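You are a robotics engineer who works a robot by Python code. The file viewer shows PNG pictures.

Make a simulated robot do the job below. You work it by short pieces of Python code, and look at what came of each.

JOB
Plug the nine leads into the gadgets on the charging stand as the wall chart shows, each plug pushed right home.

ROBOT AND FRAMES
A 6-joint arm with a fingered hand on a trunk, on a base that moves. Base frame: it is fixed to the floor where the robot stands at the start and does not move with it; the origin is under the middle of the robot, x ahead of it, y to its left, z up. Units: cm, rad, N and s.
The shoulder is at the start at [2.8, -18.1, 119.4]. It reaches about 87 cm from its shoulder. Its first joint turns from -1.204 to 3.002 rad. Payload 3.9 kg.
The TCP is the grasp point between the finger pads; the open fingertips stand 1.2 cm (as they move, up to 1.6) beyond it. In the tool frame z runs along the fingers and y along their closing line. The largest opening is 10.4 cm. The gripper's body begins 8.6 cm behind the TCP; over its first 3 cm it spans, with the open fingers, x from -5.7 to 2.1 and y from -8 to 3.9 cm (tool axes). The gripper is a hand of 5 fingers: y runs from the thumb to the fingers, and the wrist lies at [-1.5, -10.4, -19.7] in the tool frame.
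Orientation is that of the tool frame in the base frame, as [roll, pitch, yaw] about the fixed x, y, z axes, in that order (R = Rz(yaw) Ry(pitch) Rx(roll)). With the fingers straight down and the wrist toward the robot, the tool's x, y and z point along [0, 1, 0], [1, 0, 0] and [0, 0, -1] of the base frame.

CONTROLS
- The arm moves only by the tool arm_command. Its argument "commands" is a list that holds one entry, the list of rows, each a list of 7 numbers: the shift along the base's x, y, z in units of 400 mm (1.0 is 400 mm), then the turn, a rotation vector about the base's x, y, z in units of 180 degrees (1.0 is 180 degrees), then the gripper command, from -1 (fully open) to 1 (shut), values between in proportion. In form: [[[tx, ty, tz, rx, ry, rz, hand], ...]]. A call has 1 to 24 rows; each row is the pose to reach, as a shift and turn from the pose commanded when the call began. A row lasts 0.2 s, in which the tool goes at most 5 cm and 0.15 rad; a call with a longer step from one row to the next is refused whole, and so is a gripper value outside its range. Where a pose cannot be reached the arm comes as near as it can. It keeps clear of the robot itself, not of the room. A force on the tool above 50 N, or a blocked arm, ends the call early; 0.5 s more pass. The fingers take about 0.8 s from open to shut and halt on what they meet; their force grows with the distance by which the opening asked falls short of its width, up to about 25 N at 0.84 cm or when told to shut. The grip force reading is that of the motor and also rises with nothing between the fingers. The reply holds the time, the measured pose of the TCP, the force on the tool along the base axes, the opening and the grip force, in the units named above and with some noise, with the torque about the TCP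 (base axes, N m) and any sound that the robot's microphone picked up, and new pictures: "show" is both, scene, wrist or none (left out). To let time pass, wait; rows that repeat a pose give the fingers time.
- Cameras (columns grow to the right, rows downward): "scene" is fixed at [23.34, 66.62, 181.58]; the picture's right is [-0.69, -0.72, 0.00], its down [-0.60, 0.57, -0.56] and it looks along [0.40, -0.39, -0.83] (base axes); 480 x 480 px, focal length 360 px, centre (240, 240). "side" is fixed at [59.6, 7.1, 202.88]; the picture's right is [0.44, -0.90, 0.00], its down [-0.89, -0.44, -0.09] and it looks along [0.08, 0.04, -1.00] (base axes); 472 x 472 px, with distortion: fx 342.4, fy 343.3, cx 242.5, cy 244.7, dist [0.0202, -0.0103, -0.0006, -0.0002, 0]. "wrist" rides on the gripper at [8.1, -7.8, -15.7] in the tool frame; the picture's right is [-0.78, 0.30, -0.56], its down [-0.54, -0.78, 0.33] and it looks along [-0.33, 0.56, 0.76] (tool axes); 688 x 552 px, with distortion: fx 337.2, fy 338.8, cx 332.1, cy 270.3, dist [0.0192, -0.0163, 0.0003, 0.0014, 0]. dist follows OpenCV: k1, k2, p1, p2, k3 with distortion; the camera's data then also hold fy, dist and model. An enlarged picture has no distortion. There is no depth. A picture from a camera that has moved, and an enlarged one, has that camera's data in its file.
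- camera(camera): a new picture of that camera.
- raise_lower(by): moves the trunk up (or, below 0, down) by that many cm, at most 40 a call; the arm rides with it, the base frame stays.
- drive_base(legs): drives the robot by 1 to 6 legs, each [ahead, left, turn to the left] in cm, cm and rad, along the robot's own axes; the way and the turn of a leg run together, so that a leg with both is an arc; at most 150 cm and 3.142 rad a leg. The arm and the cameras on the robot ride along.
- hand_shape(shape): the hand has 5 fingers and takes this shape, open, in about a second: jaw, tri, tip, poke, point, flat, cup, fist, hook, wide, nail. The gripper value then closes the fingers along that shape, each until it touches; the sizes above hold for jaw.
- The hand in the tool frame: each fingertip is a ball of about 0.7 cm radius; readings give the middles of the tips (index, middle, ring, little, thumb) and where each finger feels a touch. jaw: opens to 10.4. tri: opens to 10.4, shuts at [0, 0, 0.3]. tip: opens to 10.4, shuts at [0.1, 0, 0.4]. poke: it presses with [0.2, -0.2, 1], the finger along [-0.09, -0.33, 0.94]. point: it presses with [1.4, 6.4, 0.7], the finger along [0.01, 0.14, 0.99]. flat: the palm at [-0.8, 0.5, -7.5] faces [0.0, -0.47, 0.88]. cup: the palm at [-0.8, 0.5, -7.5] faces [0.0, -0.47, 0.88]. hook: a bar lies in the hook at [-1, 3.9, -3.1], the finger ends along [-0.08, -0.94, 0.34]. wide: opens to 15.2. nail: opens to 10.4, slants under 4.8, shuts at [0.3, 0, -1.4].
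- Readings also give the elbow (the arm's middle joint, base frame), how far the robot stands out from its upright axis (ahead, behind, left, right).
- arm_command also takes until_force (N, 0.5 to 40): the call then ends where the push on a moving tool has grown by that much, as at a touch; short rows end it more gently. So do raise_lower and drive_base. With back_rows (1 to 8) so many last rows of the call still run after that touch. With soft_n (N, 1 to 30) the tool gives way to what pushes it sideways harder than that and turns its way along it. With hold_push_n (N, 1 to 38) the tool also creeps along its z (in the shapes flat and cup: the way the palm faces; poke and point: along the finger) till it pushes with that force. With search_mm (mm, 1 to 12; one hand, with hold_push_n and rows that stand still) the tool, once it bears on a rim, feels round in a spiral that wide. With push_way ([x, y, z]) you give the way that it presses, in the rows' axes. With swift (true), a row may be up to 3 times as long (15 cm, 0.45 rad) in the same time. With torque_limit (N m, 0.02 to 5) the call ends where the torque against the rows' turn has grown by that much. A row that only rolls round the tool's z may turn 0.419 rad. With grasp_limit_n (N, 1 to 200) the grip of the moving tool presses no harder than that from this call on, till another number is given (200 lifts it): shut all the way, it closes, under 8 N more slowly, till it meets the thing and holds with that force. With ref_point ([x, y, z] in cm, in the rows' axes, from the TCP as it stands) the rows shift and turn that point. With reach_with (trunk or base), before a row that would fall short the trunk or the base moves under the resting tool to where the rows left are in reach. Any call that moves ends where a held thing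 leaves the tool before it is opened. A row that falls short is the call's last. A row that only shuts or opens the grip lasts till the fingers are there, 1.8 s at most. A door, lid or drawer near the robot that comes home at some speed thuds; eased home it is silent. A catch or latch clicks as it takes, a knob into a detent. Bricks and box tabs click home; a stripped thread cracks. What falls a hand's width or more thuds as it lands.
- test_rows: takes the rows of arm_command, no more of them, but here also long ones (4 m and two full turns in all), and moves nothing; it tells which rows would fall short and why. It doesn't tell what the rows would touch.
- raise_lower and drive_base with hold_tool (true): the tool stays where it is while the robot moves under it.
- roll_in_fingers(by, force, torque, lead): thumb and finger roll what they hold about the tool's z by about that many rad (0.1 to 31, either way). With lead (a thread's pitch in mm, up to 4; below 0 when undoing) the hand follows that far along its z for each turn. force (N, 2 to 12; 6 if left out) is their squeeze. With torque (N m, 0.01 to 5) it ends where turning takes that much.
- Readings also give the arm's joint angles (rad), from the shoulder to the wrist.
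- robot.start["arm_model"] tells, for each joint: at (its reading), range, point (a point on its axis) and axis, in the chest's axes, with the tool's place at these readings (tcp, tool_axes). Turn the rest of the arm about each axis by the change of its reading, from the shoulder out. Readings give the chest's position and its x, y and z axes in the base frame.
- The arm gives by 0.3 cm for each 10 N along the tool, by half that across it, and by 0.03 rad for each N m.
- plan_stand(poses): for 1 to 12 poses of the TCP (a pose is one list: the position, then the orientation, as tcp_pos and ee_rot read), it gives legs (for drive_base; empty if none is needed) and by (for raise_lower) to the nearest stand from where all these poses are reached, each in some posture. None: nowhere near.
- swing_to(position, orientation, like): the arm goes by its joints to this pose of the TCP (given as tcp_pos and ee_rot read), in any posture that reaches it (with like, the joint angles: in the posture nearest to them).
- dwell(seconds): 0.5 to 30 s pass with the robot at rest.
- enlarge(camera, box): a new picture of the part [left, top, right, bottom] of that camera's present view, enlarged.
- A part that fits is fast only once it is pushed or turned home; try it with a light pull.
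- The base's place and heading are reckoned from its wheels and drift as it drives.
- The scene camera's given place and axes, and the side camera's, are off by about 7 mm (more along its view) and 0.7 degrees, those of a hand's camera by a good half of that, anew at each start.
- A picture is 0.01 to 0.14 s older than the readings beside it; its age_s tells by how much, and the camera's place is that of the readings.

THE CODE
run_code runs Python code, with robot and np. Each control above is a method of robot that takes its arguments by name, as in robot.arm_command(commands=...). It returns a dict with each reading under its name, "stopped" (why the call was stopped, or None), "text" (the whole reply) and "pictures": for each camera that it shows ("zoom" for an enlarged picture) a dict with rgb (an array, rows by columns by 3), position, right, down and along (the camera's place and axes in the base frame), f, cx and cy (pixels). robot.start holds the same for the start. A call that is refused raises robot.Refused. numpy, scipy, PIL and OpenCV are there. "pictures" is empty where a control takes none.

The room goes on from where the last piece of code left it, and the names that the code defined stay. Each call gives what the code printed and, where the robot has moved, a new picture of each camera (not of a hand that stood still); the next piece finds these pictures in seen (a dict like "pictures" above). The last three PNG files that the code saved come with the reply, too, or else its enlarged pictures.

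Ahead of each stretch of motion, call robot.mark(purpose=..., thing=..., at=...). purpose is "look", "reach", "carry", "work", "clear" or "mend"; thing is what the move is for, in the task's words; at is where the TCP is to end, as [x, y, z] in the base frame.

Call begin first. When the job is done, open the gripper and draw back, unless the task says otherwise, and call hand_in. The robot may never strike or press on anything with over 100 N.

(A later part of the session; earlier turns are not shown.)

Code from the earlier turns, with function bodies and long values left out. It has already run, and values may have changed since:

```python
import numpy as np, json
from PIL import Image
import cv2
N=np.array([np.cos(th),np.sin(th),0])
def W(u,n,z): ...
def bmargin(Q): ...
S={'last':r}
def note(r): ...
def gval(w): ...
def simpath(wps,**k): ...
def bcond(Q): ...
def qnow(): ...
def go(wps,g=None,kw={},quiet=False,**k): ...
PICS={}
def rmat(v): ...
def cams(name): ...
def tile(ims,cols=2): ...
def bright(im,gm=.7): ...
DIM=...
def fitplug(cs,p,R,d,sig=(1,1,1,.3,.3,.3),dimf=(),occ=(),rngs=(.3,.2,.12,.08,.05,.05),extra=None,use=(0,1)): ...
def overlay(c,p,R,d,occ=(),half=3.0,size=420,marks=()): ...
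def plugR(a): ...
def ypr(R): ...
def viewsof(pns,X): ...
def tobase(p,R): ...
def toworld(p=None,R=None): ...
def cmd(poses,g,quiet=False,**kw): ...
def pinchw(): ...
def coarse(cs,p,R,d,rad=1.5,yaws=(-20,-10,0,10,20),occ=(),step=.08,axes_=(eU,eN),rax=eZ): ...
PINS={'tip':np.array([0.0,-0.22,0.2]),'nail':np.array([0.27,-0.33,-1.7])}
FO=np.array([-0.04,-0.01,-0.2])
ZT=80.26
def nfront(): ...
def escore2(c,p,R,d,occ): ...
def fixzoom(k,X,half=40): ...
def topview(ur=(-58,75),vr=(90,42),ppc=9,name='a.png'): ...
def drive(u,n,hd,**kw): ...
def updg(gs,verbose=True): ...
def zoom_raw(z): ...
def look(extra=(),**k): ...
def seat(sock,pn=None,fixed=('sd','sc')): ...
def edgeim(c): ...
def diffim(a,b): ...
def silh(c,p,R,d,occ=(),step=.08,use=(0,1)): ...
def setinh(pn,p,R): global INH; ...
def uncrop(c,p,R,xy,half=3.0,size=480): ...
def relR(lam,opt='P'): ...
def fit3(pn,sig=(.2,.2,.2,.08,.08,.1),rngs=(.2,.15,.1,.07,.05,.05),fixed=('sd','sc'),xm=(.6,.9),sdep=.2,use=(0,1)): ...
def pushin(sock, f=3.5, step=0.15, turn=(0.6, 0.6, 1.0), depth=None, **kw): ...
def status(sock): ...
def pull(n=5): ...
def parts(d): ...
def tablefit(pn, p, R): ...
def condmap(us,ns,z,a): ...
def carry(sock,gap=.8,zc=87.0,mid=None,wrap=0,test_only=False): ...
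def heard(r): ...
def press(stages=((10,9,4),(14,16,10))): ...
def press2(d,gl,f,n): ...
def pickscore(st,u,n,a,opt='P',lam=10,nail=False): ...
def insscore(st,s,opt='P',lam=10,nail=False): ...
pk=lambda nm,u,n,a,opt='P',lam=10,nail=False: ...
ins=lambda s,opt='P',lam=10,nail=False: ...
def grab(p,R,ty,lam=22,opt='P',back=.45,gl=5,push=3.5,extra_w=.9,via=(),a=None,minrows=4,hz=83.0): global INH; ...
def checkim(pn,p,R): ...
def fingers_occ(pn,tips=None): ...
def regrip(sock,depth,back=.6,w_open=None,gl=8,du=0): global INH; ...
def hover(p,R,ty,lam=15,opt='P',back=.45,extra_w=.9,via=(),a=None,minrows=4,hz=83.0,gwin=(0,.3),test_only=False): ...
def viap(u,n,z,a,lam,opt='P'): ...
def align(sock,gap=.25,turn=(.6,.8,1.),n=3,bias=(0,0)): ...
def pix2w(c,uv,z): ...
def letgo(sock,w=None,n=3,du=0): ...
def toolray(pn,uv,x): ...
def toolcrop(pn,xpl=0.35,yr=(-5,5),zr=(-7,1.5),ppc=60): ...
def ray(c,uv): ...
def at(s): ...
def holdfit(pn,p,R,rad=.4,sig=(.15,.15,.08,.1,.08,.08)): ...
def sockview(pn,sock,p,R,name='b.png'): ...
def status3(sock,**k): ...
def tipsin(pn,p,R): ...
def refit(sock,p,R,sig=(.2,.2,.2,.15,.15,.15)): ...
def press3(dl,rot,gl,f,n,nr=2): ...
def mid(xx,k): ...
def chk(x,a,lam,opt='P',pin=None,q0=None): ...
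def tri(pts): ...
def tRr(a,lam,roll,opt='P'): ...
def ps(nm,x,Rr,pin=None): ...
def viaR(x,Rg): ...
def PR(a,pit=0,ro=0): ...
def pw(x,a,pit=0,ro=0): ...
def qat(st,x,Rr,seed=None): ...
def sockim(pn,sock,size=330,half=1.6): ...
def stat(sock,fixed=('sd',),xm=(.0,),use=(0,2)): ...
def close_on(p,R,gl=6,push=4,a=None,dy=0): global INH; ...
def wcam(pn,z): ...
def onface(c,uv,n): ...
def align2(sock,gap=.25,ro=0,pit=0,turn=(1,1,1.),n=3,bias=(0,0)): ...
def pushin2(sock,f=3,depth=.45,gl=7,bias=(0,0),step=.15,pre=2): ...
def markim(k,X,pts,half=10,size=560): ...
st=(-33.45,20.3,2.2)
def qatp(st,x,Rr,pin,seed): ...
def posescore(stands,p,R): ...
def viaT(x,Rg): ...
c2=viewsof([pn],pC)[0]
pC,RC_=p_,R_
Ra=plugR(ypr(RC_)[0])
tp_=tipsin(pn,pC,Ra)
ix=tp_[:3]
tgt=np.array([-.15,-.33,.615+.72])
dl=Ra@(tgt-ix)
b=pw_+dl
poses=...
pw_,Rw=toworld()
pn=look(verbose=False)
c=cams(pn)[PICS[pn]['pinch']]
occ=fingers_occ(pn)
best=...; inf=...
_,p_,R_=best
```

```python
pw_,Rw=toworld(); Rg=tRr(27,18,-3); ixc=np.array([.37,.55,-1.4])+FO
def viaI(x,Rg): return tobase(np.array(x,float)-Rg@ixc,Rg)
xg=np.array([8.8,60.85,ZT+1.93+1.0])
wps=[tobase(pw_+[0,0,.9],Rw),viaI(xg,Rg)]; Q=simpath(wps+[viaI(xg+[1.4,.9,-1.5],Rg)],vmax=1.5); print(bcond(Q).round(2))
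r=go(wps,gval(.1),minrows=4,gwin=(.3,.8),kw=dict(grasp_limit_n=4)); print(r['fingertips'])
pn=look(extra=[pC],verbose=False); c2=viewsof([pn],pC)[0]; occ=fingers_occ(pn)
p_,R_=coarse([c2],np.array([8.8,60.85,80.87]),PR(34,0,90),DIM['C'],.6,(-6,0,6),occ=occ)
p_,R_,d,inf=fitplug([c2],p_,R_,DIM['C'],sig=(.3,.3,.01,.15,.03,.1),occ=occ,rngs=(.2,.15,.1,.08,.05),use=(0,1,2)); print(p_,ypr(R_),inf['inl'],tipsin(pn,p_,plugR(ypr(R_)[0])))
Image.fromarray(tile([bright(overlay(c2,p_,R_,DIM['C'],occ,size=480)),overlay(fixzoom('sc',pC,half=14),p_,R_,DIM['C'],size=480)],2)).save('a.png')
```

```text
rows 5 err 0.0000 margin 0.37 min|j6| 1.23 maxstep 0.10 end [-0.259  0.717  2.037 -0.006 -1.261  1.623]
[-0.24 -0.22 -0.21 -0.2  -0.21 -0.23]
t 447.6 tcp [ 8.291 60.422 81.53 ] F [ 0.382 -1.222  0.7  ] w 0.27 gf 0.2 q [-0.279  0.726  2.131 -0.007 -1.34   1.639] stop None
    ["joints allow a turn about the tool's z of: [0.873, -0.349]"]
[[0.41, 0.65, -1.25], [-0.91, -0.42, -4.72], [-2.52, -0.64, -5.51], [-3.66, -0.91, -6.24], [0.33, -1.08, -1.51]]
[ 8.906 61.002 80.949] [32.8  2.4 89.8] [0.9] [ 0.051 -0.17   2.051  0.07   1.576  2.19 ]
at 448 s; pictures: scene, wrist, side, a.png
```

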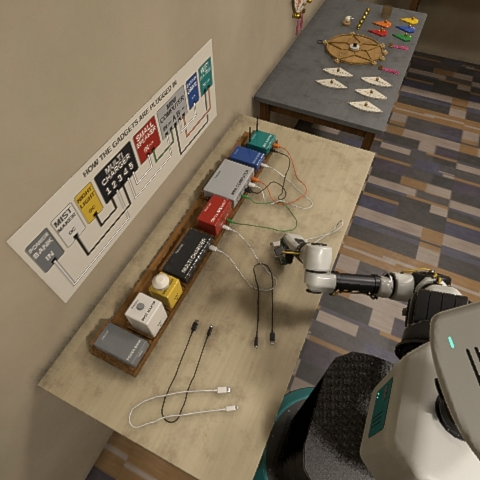

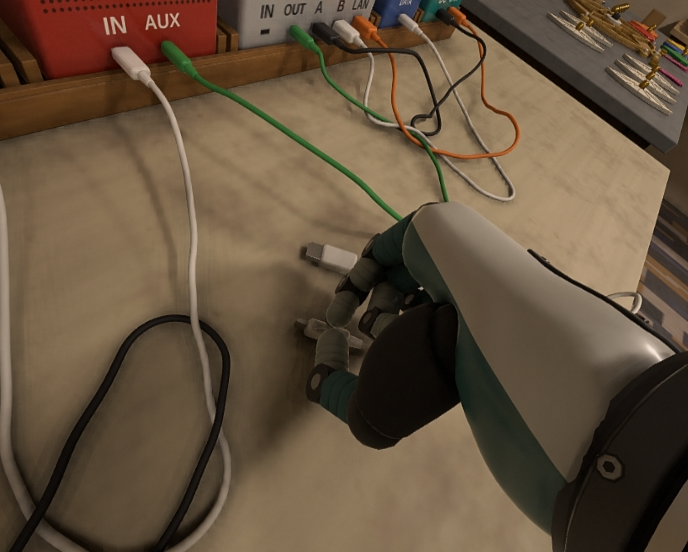

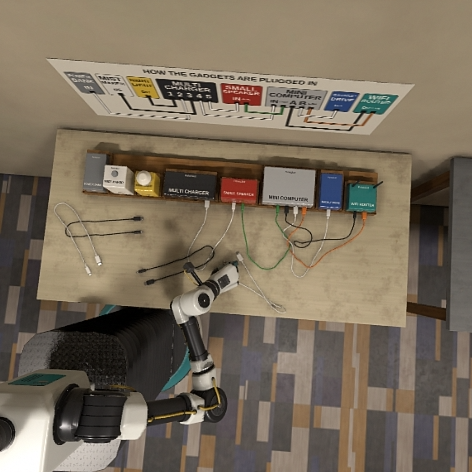

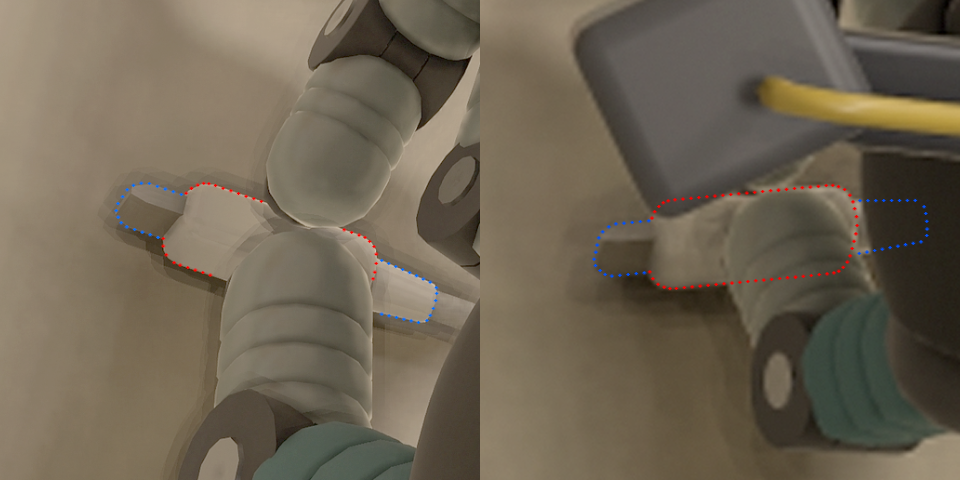

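```python
pC=p_+[.05,.03,-.07]; RC_=R_; Ra=plugR(ypr(RC_)[0]); pw_,Rw=toworld(); b=pw_+Ra@np.array([-.1,-.03,0])
robot.mark(purpose='mend',thing='white lead, small plug rolled flat',at=list(tobase(b+Ra@np.array([0,-1.6,-1.3]),Rw)[0]))
r=cmd([tobase(b+[0,0,-z],Rw) for z in (.35,.6,.75,.9,1.05,1.2)],S['g'],until_force=2); print(toworld()[0]-b)
pw_,Rw=toworld()
r=cmd([tobase(pw_-Ra[:,1]*y+[0,0,z],Rw) for y,z in ((0,-.03),(0,-.06),(.25,0),(.5,.04),(.75,.05),(1.,.02),(1.25,-.05),(1.45,-.17),(1.6,-.32),(1.7,-.45),(1.7,-.5),(1.7,-.5))],S['g'],hold_push_n=3.5,push_way=[0,0,-1]); print(toworld()[0]-pw_)
pn=look(extra=[pC],verbose=False); c2=viewsof([pn],pC)[0]
Image.fromarray(tile([cv2.resize(bright(c2['rgb']),(600,480)),cv2.resize(bright(fixzoom('sc',pC,half=14)['rgb']),(600,480))],2)).save('a.png')
```

```text
t 449.5 tcp [ 8.13  60.367 80.43 ] F [ 0.357 -0.461  1.1  ] w 0.0 gf 4.5 q [-0.276  0.686  2.105 -0.037 -1.318  1.616] stop stopped in row 6: the force on the tool changed by as much as was asked; the commanded pose now lies on the row's line, as far along as the tool got
    ["joints allow a turn about the tool's z of: [0.873, -0.524]", "stopped in row 6: the force on the tool changed by as much as was asked; the commanded pose now lies on the row's line, as far along as the tool got"]
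[-0.241  0.015 -1.1  ]
t 452.2 tcp [ 9.447 61.184 80.41 ] F [-1.47   0.359  4.   ] w 0.0 gf 4.1 q [-0.264  0.73   2.063  0.002 -1.283  1.632] stop None
    ['touch: [[0.09, -0.16, -1.23], -, -, -, -]', "joints allow a turn about the tool's z of: [0.873, -0.524]"]
[ 1.324  0.807 -0.019]
at 452 s; pictures: scene, wrist, side, a.png
```

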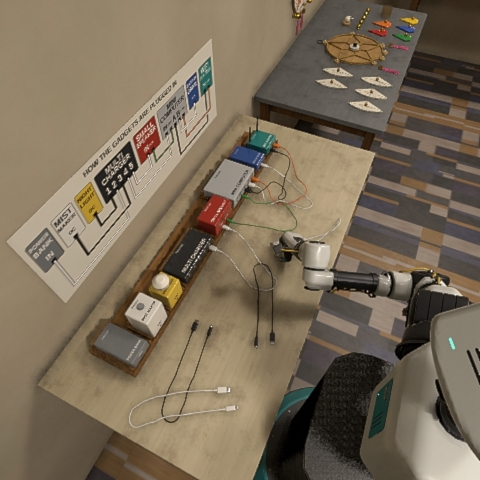

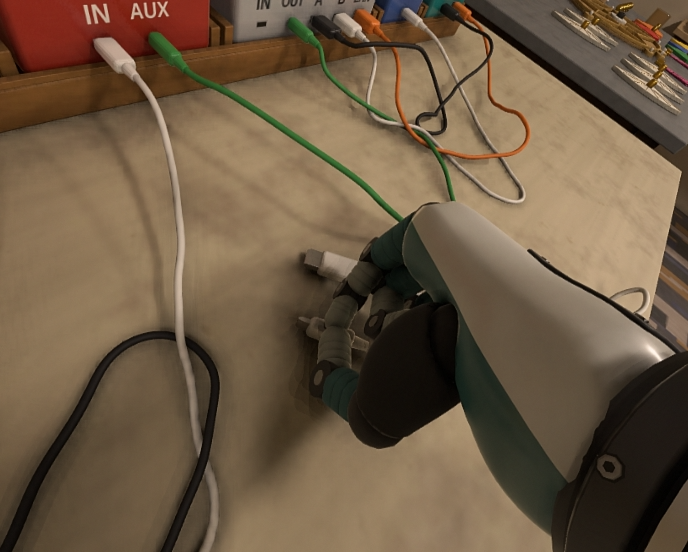

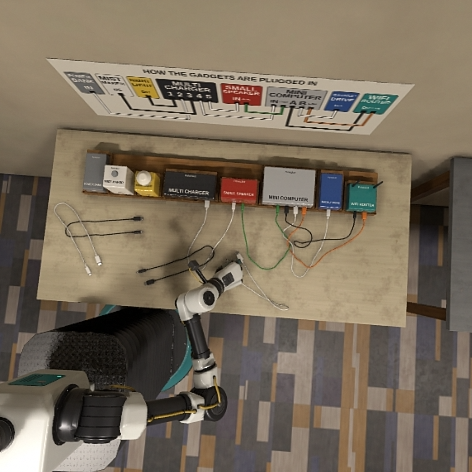

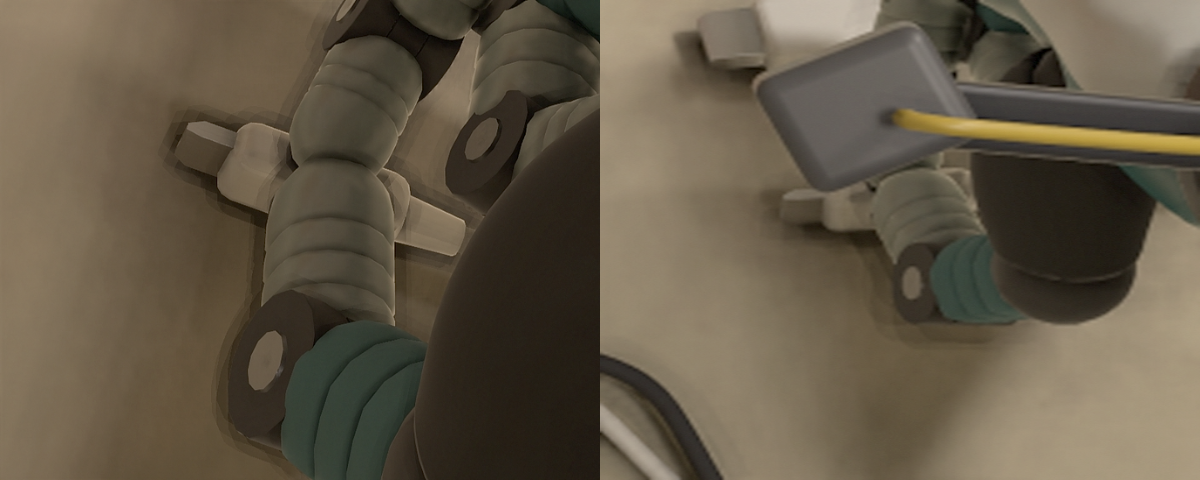

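```python
occ=fingers_occ(pn); sc2=fixzoom('sc',pC,half=14); res=[]
for ro in (80,95,110,125,140):
    p_,R_=coarse([c2],pC-Ra[:,1]*.8+[0,0,.03],PR(34,0,ro),DIM['C'],.9,(-8,0,8),occ=occ)
    p_,R_,d,inf=fitplug([c2],p_,R_,DIM['C'],sig=(.3,.3,.03,.1,.03,.15),occ=occ,rngs=(.2,.15,.1,.08,.05),use=(0,1,2)); e=escore2(c2,p_,R_,d,occ); print(p_,ypr(R_),inf['inl'],e); res.append((e,p_,R_))
_,p_,R_=max(res,key=lambda a:a[0]); print(tipsin(pn,p_,plugR(ypr(R_)[0])),S['last']['fingertips'])
Image.fromarray(tile([bright(overlay(c2,p_,R_,DIM['C'],occ,size=520,half=2.5)),overlay(sc2,p_,R_,DIM['C'],size=520,half=2.5)],2)).save('a.png')
```

```text
[ 9.608 61.411 80.87 ] [32.3 -0.6 77.9] [0.71] 3.2481398582458496
[ 9.538 61.426 81.101] [28.4 -4.2 94.9] [0.78] 3.7181596755981445
[ 9.614 61.436 80.96 ] [29.3 -2.5 96.2] [0.91] 3.979377508163452
[ 9.572 61.388 80.969] [ 29.9  -4.9 125. ] [0.71] 3.19529128074646
[ 9.579 61.393 80.95 ] [ 30.9  -3.1 141.8] [0.7] 3.1875386238098145
[ 0.067 -0.172  1.165 -0.089  1.028  0.987] [[0.45, 0.2, -1.46], [-0.89, -0.29, -5.55], [-2.51, -0.59, -6.23], [-3.65, -0.68, -6.75], [0.22, -1.0, -1.41]]
at 452 s; pictures: a.png
```

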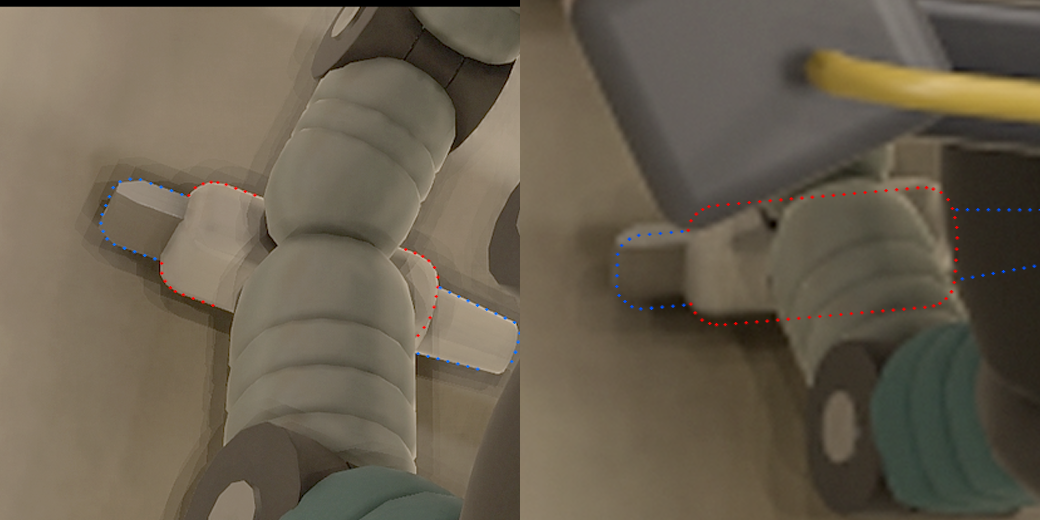

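```python
pw_,Rw=toworld(); Rg=tRr(27,18,-6); Q_=Rg@Rw.T; c0=pinchw()
r=cmd([tobase(pw_+[0,0,.5],Rw),tobase(c0+Q_@(pw_-c0)+[.35,.2,.85],Rg)],gval(.2)); print(r['fingertips'])
pn=look(extra=[pC],verbose=False); c2=viewsof([pn],pC)[0]; occ=fingers_occ(pn); sc2=fixzoom('sc',pC,half=14)
p_,R_=coarse([c2],np.array([9.4,61.3,80.87]),PR(32,0,90),DIM['C'],.7,(-6,0,6),occ=occ)
p_,R_,d,inf=fitplug([c2],p_,R_,DIM['C'],sig=(.3,.3,.002,.15,.02,.1),occ=occ,rngs=(.2,.15,.1,.08,.05),use=(0,1,2)); print(p_,ypr(R_),inf['inl'],tipsin(pn,p_,plugR(ypr(R_)[0])))
Image.fromarray(tile([bright(overlay(c2,p_,R_,DIM['C'],occ,size=480)),overlay(sc2,p_,R_,DIM['C'],size=480)],2)).save('a.png')
```

```text
t 452.9 tcp [ 9.97  61.506 80.94 ] F [-0.186  0.073  0.5  ] w 0.0 gf 4.1 q [-0.257  0.709  2.059 -0.065 -1.283  1.62 ] stop None
    ["joints allow a turn about the tool's z of: [1.047, -0.524]"]
[[0.43, 0.35, -1.42], [-0.89, -0.29, -5.55], [-2.51, -0.59, -6.23], [-3.65, -0.68, -6.75], [0.21, -0.81, -1.46]]
[10.048 61.584 80.804] [26.   4.4 90.5] [0.9] [ 0.202 -0.563  1.822 -0.035  0.585  1.672]
at 453 s; pictures: scene, wrist, side, a.png
```

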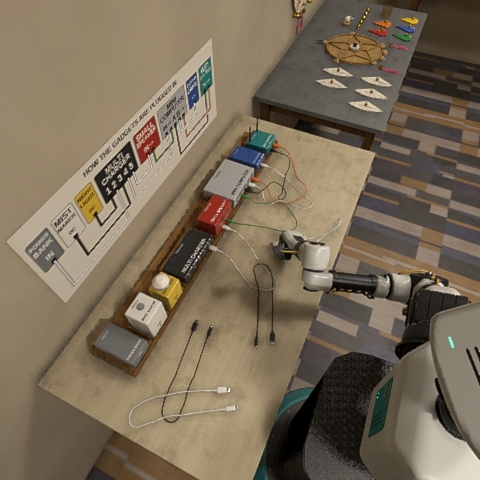

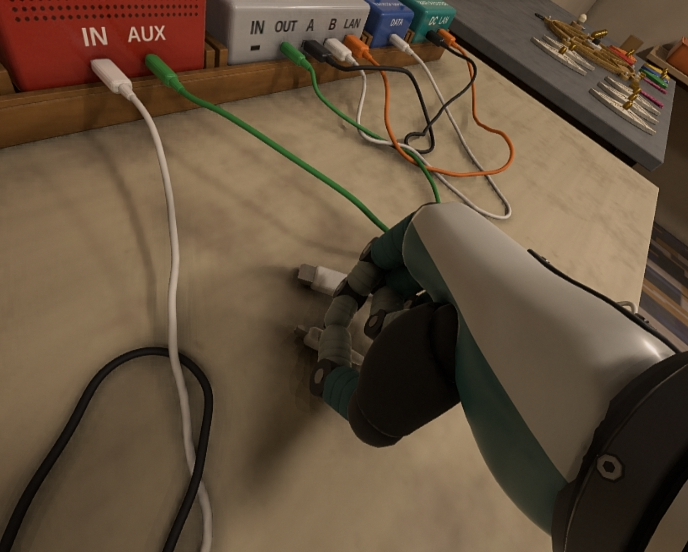

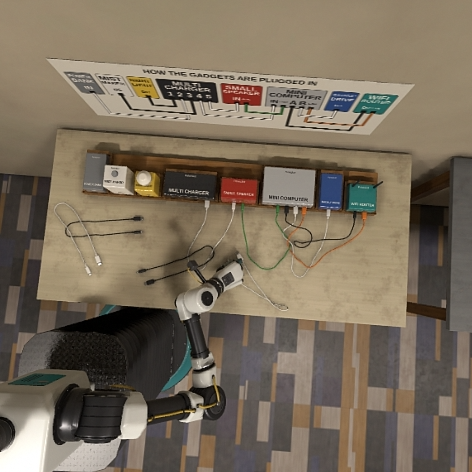

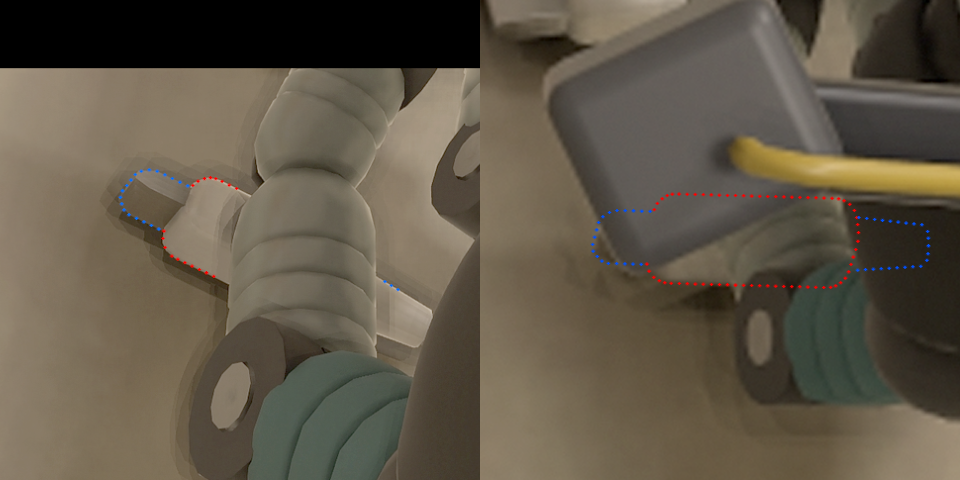

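```python
pC=p_+[-.055,-.025,.07]; RC_=R_; Ra=plugR(ypr(RC_)[0]+1); pw_,Rw=toworld(); b=pw_+Ra@np.array([0,-.42,0])
r=cmd([tobase(b+[0,0,-z],Rw) for z in (0,.05,.2,.35,.5,.65)],S['g'],until_force=2); print(toworld()[0]-b)
pn=look(extra=[pC],verbose=False); c2=viewsof([pn],pC)[0]; occ=fingers_occ(pn)
p_,R_,d,inf=fitplug([c2],pC,RC_,DIM['C'],sig=(.3,.3,.002,.15,.02,.1),occ=occ,rngs=(.2,.15,.1,.08,.05),use=(0,1,2)); print(p_,ypr(R_),inf['inl'],tipsin(pn,p_,plugR(ypr(R_)[0])),r['fingertips'][4])
Image.fromarray(bright(overlay(c2,p_,R_,DIM['C'],occ,size=480))).save('a.png')
```

```text
t 455.2 tcp [10.251 61.729 80.67 ] F [0.611 0.191 0.5  ] w 0.0 gf 4.0 q [-0.251  0.709  2.04  -0.063 -1.269  1.618] stop stopped in row 6: the force on the tool changed by as much as was asked; the commanded pose now lies on the row's line, as far along as the tool got
    ["joints allow a turn about the tool's z of: [1.047, -0.524]", "stopped in row 6: the force on the tool changed by as much as was asked; the commanded pose now lies on the row's line, as far along as the tool got"]
[-0.092  0.031 -0.27 ]
[ 9.975 61.594 80.811] [26.3  0.1 90.6] [0.98] [ 0.184 -0.99   1.503 -0.066  0.134  1.414] [0.21, -0.78, -1.52]
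at 455 s; pictures: scene, wrist, side, a.png
```

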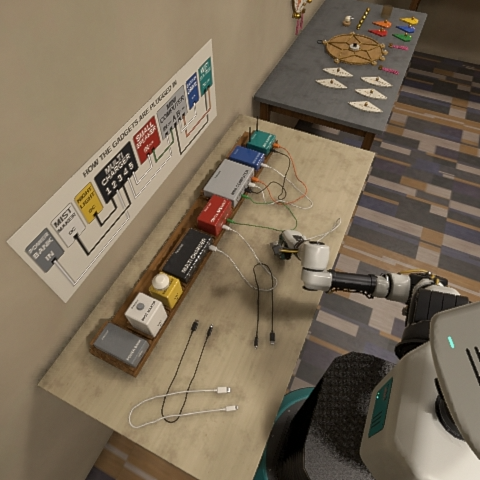

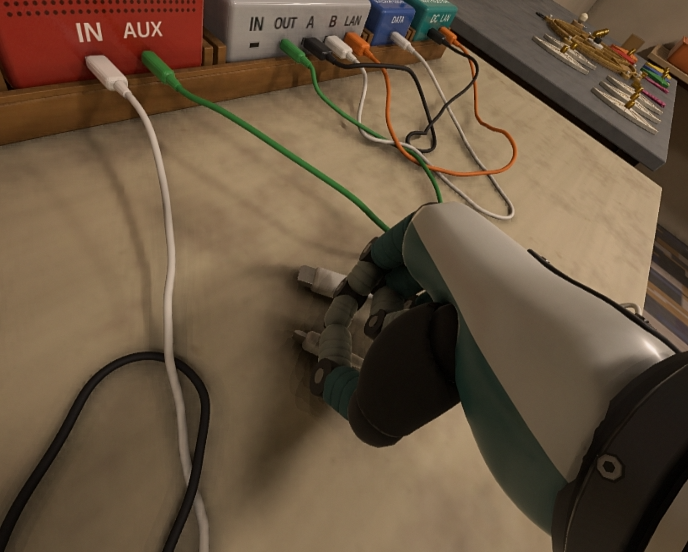

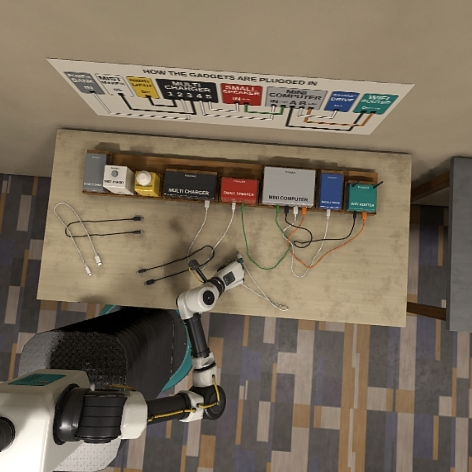

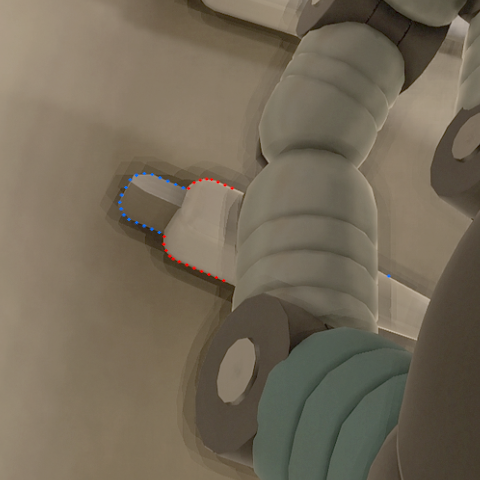

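```python
pw_,Rw=toworld(); Ra=plugR(26.5)
r=cmd([tobase(pw_+Ra[:,1]*y+[0,0,z],Rw) for y,z in ((0,-.04),(0,-.08),(.25,-.03),(.5,0),(.75,0),(1.,-.03),(1.25,-.1),(1.5,-.22),(1.7,-.37),(1.85,-.5),(1.9,-.56),(1.9,-.56))],S['g'],hold_push_n=3.5,push_way=[0,0,-1]); print(toworld()[0]-pw_)
pn=look(extra=[pC],verbose=False); c2=viewsof([pn],pC)[0]; occ=fingers_occ(pn); sc2=fixzoom('sc',pC,half=14); res=[]
for ro in (0,20,45,70,90):
    p_,R_=coarse([c2],pC+Ra[:,1]*1.+[0,0,-.2+.004*min(ro,60)],PR(30,0,ro),DIM['C'],.9,(-8,0,8),occ=occ)
    p_,R_,d,inf=fitplug([c2],p_,R_,DIM['C'],sig=(.3,.3,.03,.1,.03,.15),occ=occ,rngs=(.2,.15,.1,.08,.05),use=(0,1,2)); e=escore2(c2,p_,R_,d,occ); print(p_,ypr(R_),inf['inl'],e); res.append((e,p_,R_))
_,p_,R_=max(res,key=lambda a:a[0]); print(tipsin(pn,p_,plugR(ypr(R_)[0])))
Image.fromarray(tile([bright(overlay(c2,p_,R_,DIM['C'],occ,size=520,half=2.5)),overlay(sc2,p_,R_,DIM['C'],size=520,half=2.5)],2)).save('a.png')
```

```text
t 458.0 tcp [ 8.631 60.826 80.3  ] F [-0.295 -0.207  3.7  ] w 0.0 gf 3.9 q [-0.258  0.635  2.073 -0.122 -1.292  1.585] stop None
    ["joints allow a turn about the tool's z of: [1.047, -0.698]"]
[-1.626 -0.89  -0.371]
[ 9.474 60.246 80.674] [28.6 -0.1  0.2] [0.25] 1.7417576313018799
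[ 9.937 60.779 80.763] [20.9 -0.6 18.8] [0.36] 1.9357192516326904
[ 9.714 61.985 80.793] [38.7  0.8 44.9] [0.27] 1.782407283782959
[ 9.707 61.482 80.993] [25.2 -1.  70.9] [0.77] 3.1393537521362305
[ 9.798 61.495 80.856] [24.7 -1.8 72.6] [0.83] 3.111284017562866
[ 0.11   0.638  1.13  -0.147  1.75   0.959]
at 458 s; pictures: scene, wrist, side, a.png
```

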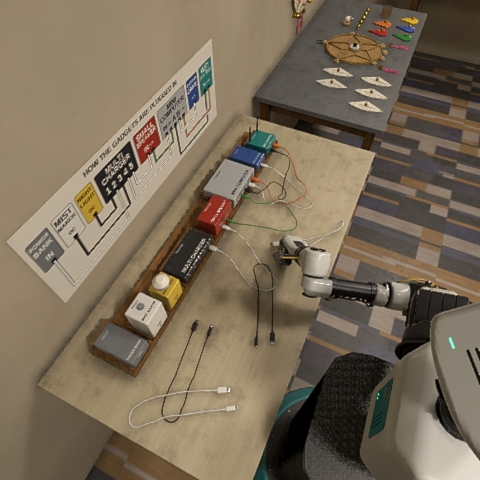

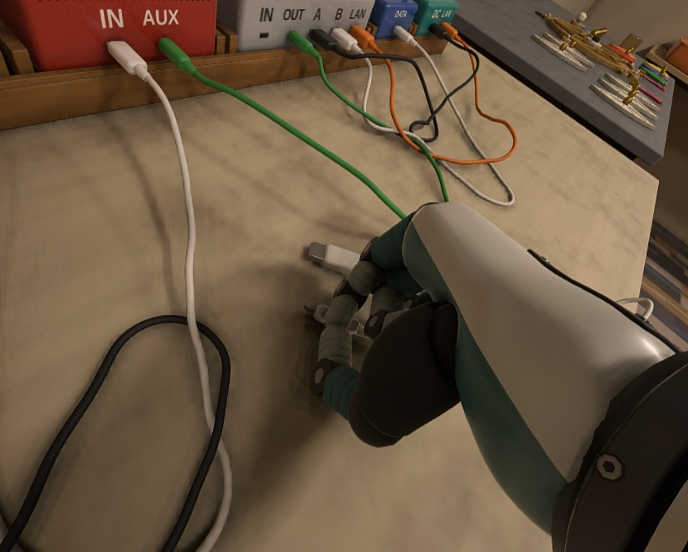

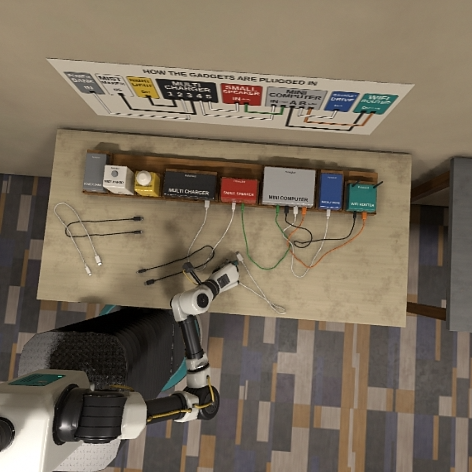

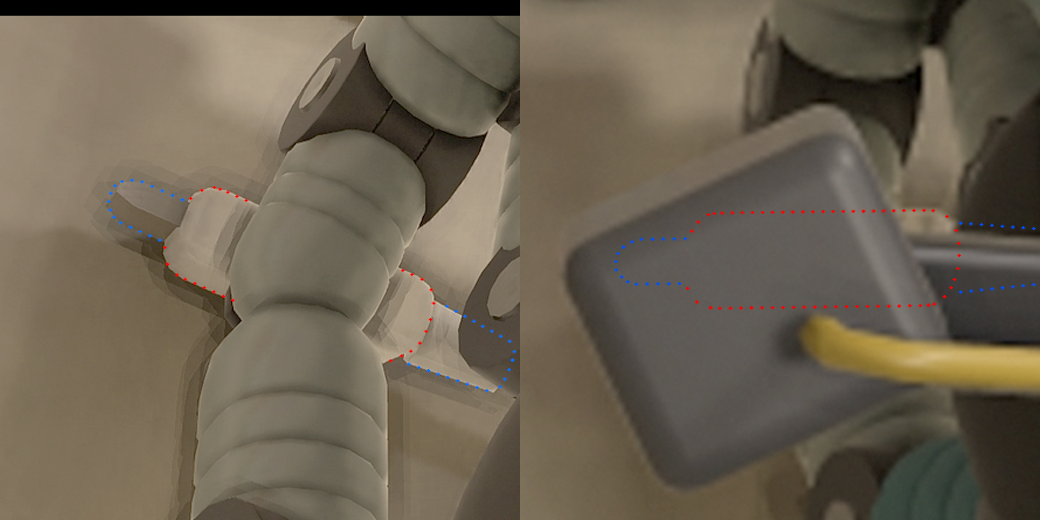

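```python
pw_,Rw=toworld()
r=cmd([tobase(pw_+[0,0,.7],Rw),tobase(pw_+[0,0,1.4],Rw)],gval(.8))
pn=look(extra=[pC],verbose=False); c2=viewsof([pn],pC)[0]; occ=fingers_occ(pn); res=[]
for ro in (0,30,50,70,90):
    p_,R_=coarse([c2],np.array([9.75,61.5,80.66+.004*min(ro,60)]),PR(26,0,ro),DIM['C'],.9,(-8,0,8),occ=occ)
    p_,R_,d,inf=fitplug([c2],p_,R_,DIM['C'],sig=(.3,.3,.03,.1,.03,.15),occ=occ,rngs=(.2,.15,.1,.08,.05),use=(0,1,2)); e=escore2(c2,p_,R_,d,occ); print(p_,ypr(R_),inf['inl'],e); res.append((e,p_,R_))
_,p_,R_=max(res,key=lambda a:a[0])
Image.fromarray(bright(overlay(c2,p_,R_,DIM['C'],occ,size=480,half=2.5))).save('a.png')
for x in ([10,61.5,81.5],[10,68,81.5],[8,72,81.5],[12,72,81.5]):
    for a_ in (25,0):
        print(x,a_,[ '%d:%.2f/%.2f%s'%(ro,*(lambda q,e:(bmargin(q[None])[0],bcond(q)[0],'!' if e>3e-3 else ''))(*qatp(st,x,tRr(a_,10,ro),PINS['tip'],qnow()))) for ro in (-50,-40,15,30,45,55)])
```

```text
t 458.9 tcp [ 8.582 60.781 81.51 ] F [0.275 0.429 0.7  ] w 0.81 gf 0.0 q [-0.262  0.67   2.107 -0.096 -1.325  1.6  ] stop None
    ["joints allow a turn about the tool's z of: [0.873, -0.524]"]
[10.114 61.591 80.66 ] [22.4 -0.6 21.5] [0.8] 3.1568005084991455
[10.02  61.571 80.811] [20.8 -3.2 25.1] [0.73] 3.2352800369262695
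[ 9.934 61.563 80.826] [24.5 -1.  44.5] [0.59] 2.7495293617248535
[ 9.899 61.546 80.879] [26.3  2.  72.1] [0.65] 2.825329065322876
[ 9.965 61.568 80.882] [25.   3.1 90.5] [0.96] 3.6744000911712646
Traceback (most recent call last):
  File "code288", line 11, in <module>
    print(x,a_,[ '%d:%.2f/%.2f%s'%(ro,*(lambda q,e:(bmargin(q[None])[0],bcond(q)[0],'!' if e>3e-3 else ''))(*qatp(st,x,tRr(a_,10,ro),PINS['tip'],qnow()))) for ro in (-50,-40,15,30,45,55)])
                                                                                                             ~~~~^^^^^^^^^^^^^^^^^^^^^^^^^^^^^^^^^^^^^^^
  File "code267", line 4, in qatp
    Q,e=bik((RC.T@(BT.T@p-C))[None],(RC.T@BT.T@Rr)[None],np.array([seed]),50); return Q[0],e[0]
        ~~~^^^^^^^^^^^^^^^^^^^^^^^^^^^^^^^^^^^^^^^^^^^^^^^^^^^^^^^^^^^^^^^^^^
  File "code14", line 13, in bik
    e=np.c_[(P-pc)/30,Rot.from_matrix(Rt@Rc.transpose(0,2,1)).as_rotvec()]
                      ~~~~~~~~~~~~~~~^^^^^^^^^^^^^^^^^^^^^^^^
ValueError: Expected `matrix` to have shape (3, 3) or (N, 3, 3), got (1, 3, 3, 3)
at 459 s; pictures: scene, wrist, side, a.png
```

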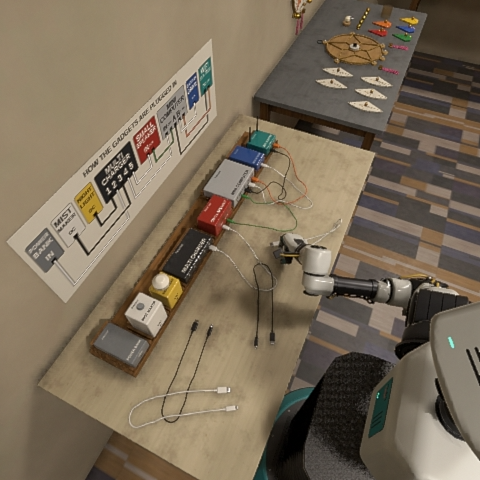

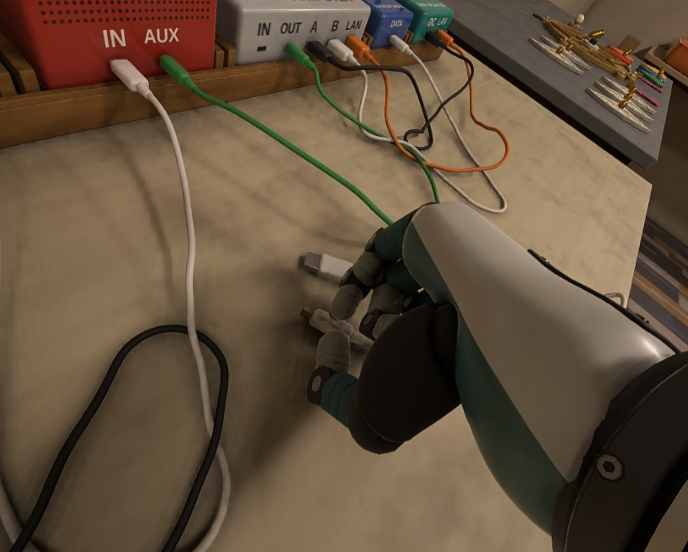

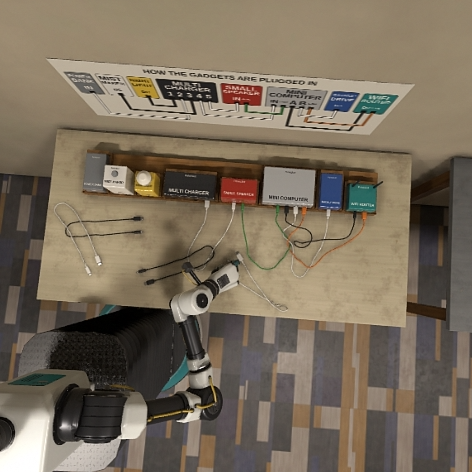

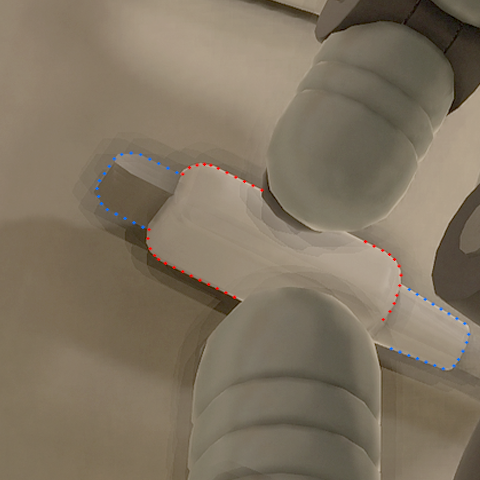

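```python
thb=np.array([.17,-1.76,-1.45])+FO; th=float(np.arctan2(N[1],N[0])); print(th)
import types,dis
used={}
for k,f_ in list(globals().items()):
    if isinstance(f_,types.FunctionType):
        def walk(co):
            for i in dis.get_instructions(co):
                if i.opname=='LOAD_GLOBAL': used.setdefault(i.argval,set()).add(k)
            for c_ in co.co_consts:
                if isinstance(c_,types.CodeType): walk(c_)
        walk(f_.__code__)
mine='a b c d e f m p q r w x z X R Q im box lat tp it st ix tgt up ov res best opts names n_ hov cand pts fx mk pw PR th cs occ pn dl k ro out ims poses wps inf pt Rt Rw Rg Ra pe col nm xy ty c0 p0 x0 x1 x2 R2 R0 a1 a2 sc2 gap xa xt xg h'.split()
print({k:used[k] for k in mine if k in used})
st=(-33.45,20.3,2.2)
for x in ([10,61.5,81.5],[10,68,81.5],[12,72,81.5]):
    for a_ in (25,0):
        print(x,a_,[ '%d:%.2f/%.2f%s'%(ro,*(lambda q,e:(bmargin(q[None])[0],bcond(q)[0],'!' if e>3e-3 else ''))(*qatp(st,x,tRr(a_,10,ro),PINS['tip'],qnow()))) for ro in (-50,-40,15,30,45,55)])
```

```text
0.37220000000000003
{'x': {'at'}, 'best': {'rmap'}, 'PR': {'pw', 'align2'}, 'th': {'rmap', 'drive', 'chest', 'viaT', 'leg_to'}, 'Rg': {'mid', 'at'}, 'R0': {'mid'}}
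[10, 61.5, 81.5] 25 ['-50:0.70/-0.36', '-40:0.71/-0.37', '15:0.50/-0.15', '30:0.57/-0.15', '45:0.44/-0.19', '55:0.30/-0.21']
[10, 61.5, 81.5] 0 ['-50:0.54/-0.43', '-40:0.54/-0.45', '15:0.23/-0.20', '30:0.50/-0.14', '45:0.71/-0.12', '55:0.11/0.08']
[10, 68, 81.5] 25 ['-50:0.66/-0.34', '-40:0.67/-0.36', '15:0.39/-0.29', '30:0.33/-0.27', '45:0.24/-0.24', '55:0.17/-0.19']
[10, 68, 81.5] 0 ['-50:0.52/-0.38', '-40:0.53/-0.41', '15:0.21/-0.32', '30:0.27/-0.27', '45:0.36/-0.25', '55:0.39/-0.23']
[12, 72, 81.5] 25 ['-50:0.69/-0.33', '-40:0.69/-0.34', '15:0.43/-0.33', '30:0.35/-0.28', '45:0.27/-0.19', '55:0.28/-0.00']
[12, 72, 81.5] 0 ['-50:0.55/-0.33', '-40:0.56/-0.37', '15:0.29/-0.35', '30:0.29/-0.30', '45:0.32/-0.24', '55:0.32/-0.20']
at 459 s; pictures: none, as the robot has not moved
```

```python
pC,RC_=p_,R_; a=25.3; Ra=plugR(a); pw_,Rw=toworld(); Rg=tRr(a,18,-4); xr=pC-Ra[:,0]*1.95
robot.mark(purpose='mend',thing='white lead, small plug laid flat',at=list(W(xr[0],xr[1],81.2)))
r=go([tobase(np.array([xr[0],xr[1],83.1]),Rg)],None,quiet=True)
note(robot.hand_shape(shape='tip')); S['g']=-1.; PIN=PINS['tip']
r=go([viaR([xr[0],xr[1],82.5],Rg)],gval(1.4),minrows=5,gwin=(0,.6))
pn=look(extra=[pC],verbose=False); c2=viewsof([pn],pC)[0]; occ=fingers_occ(pn)
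p_,R_,d,inf=fitplug([c2],pC,RC_,DIM['C'],sig=(.3,.3,.002,.15,.02,.1),occ=occ,rngs=(.2,.15,.1,.08,.05),use=(0,1,2)); print(p_,ypr(R_),inf['inl'],tipsin(pn,p_,plugR(ypr(R_)[0])),r['fingertips'])
Image.fromarray(bright(overlay(c2,p_,R_,DIM['C'],occ,size=480,half=3))).save('a.png')
def rollpose(x,ro,pit,a=a,lam=18,ro0=-4):
    Q_=PR(a,pit,0)@rmat(np.radians([ro,0,0]))@plugR(a).T; return viaR(x,Q_@tRr(a,lam,ro0))
xe=xr+Ra[:,1]*2.8; xe[2]=ZT+1.55+.15
Q=simpath([viaR([xr[0],xr[1],81.15],Rg),rollpose((xr+xe)/2+[0,0,.45],25,6),rollpose(xe,56,16)],vmax=2); print(bcond(Q).round(2),Q[-1])
```

```text
t 462.2 tcp [10.559 59.    82.65 ] F [0.271 0.968 0.1  ] w 1.92 gf 0.1 q [-0.456  1.002  2.169  0.049 -1.278  1.934] stop None
    ["joints allow a turn about the tool's z of: [0.873, 0.0]"]
[ 9.962 61.573 80.858] [25.1  3.5 90.4] [0.96] [-2.07  -1.493  1.849 -2.239  1.876  1.575] [[0.14, 1.61, 0.34], [-0.83, -0.46, -4.87], [-2.49, -0.74, -5.66], [-3.59, -0.86, -6.17], [-0.02, -1.77, 0.32]]
rows 9 err 0.0006 margin 0.18 min|j6| 1.13 maxstep 0.26 end [ 0.167  0.95   1.675  1.18  -1.827  1.545]
[-0.1  -0.15 -0.1  -0.05 -0.   -0.08 -0.13 -0.17 -0.2  -0.21] [ 0.167  0.95   0.     1.675  1.18  -1.827  1.545]
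at 462 s; pictures: scene, wrist, side, a.png
```

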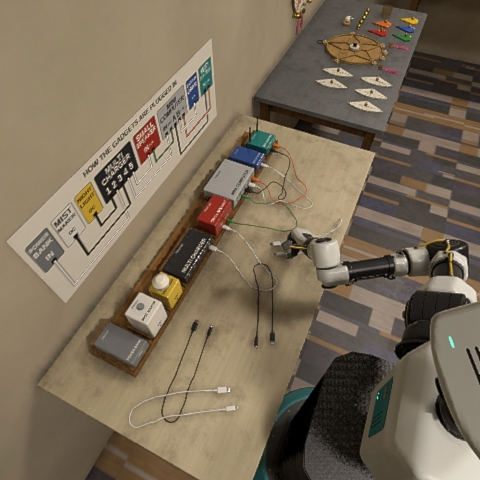

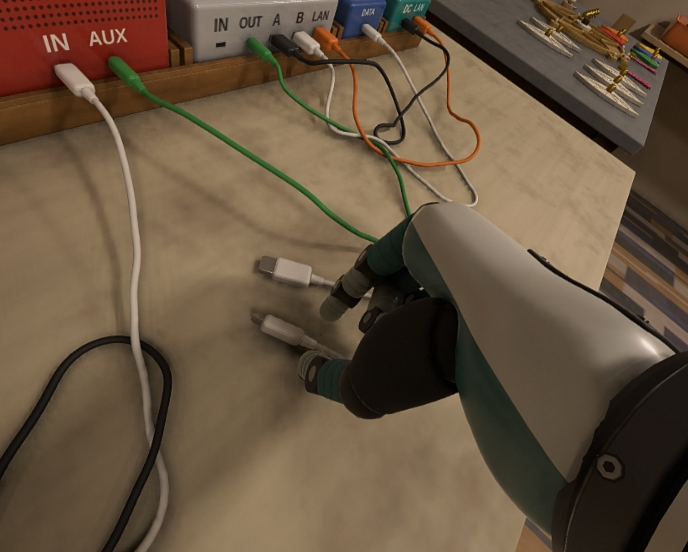

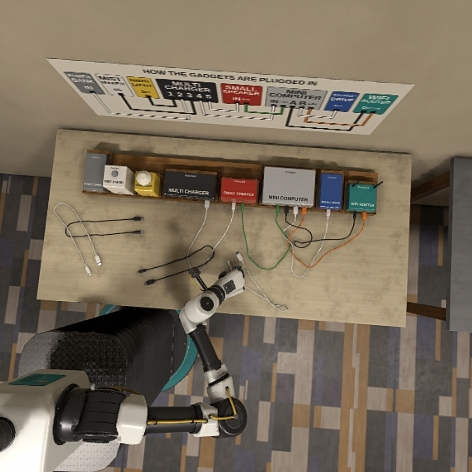

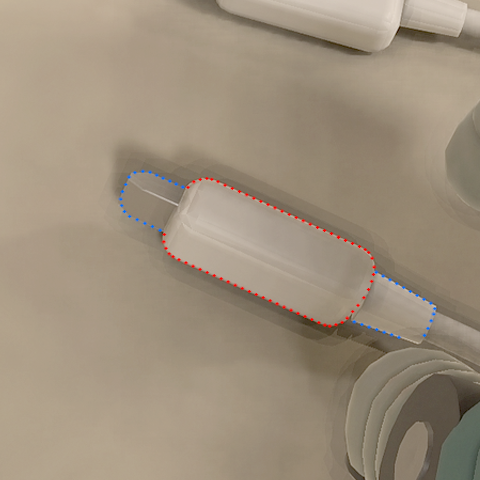

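```python
print(DIM)
m,im=topview((-50,50),(90,42),12,'a.png')
```

```text
{'A': {'L': 2.57, 'w': 1.6, 'h': 0.85, 'r': 0.27, 'ml': 0.93, 'mw': 1.21, 'mh': 0.44, 'rnd': 0, 'ch': 0.09}, 'C': {'L': 2.57, 'w': 1.23, 'h': 0.78, 'r': 0.27, 'ml': 0.68, 'mw': 0.83, 'mh': 0.25, 'rnd': 0, 'ch': 0.08}, 'D': {'L': 2.55, 'w': 1.0, 'h': 1.0, 'r': 0.28, 'ml': 0.93, 'mw': 0.54, 'mh': 0.54, 'rnd': 1, 'ch': 0.12}, 'G': {'L': 2.55, 'w': 0.85, 'h': 0.85, 'r': 0.26, 'ml': 1.43, 'mw': 0.34, 'mh': 0.34, 'rnd': 1, 'ch': 0.1}, 'L': {'L': 2.54, 'w': 1.43, 'h': 1.3, 'r': 0.28, 'ml': 1.13, 'mw': 1.16, 'mh': 0.83, 'rnd': 0, 'ch': 0.03, 'xt': 0.2}}
at 462 s; pictures: a.png
```

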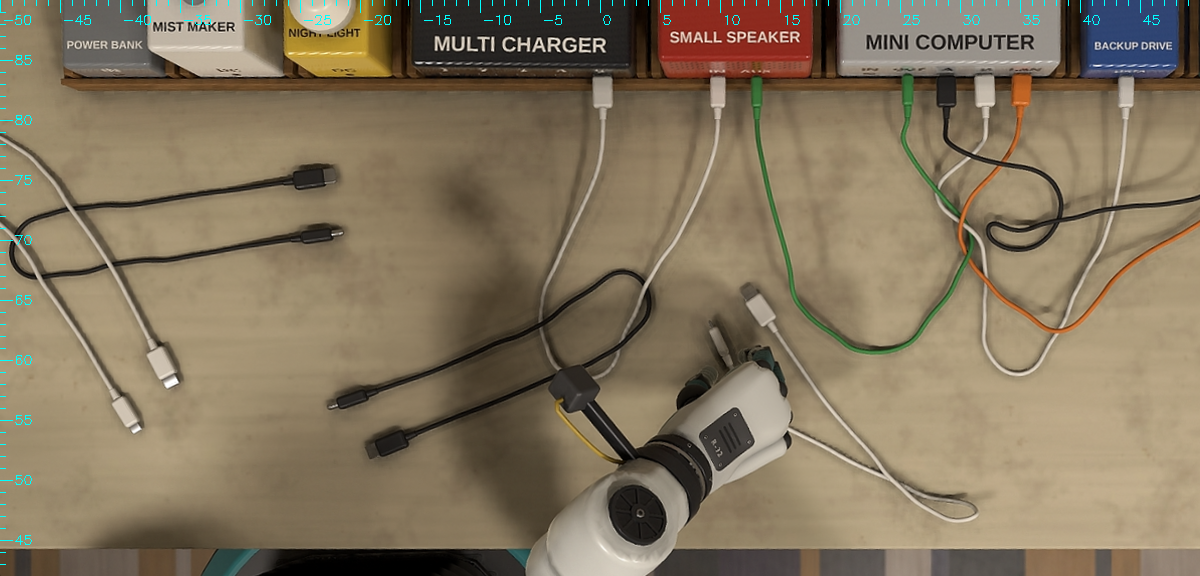

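```python
print(pC,ypr(RC_),xr,a,pinchw(),S['last']['fingertips'],S['last']['gripper_width'])
pt,Rt=toworld(); print(pt+(np.array(S['last']['fingertips'])+FO)@Rt.T)
pn=look(); Image.fromarray(bright(cams(pn)[PICS[pn]['pinch']]['rgb'])).save('b.png')
```

```text
[ 9.965 61.568 80.882] [25.   3.1 90.5] [10.798 59.805 80.882] 25.3 [10.718 59.54  82.527] [[0.14, 1.61, 0.34], [-0.83, -0.46, -4.87], [-2.49, -0.74, -5.66], [-3.59, -0.86, -6.17], [-0.02, -1.77, 0.32]] 1.92
[[12.192 60.332 82.707]
 [11.099 57.023 87.205]
 [11.609 55.248 87.425]
 [12.005 54.105 87.563]
 [ 9.213 58.75  82.433]]
w150 n 12 jit [-0.009  0.012 -0.03  -0.    -0.001 -0.   ] tool [10.801 59.522 82.694]
at 462 s; pictures: b.png
```

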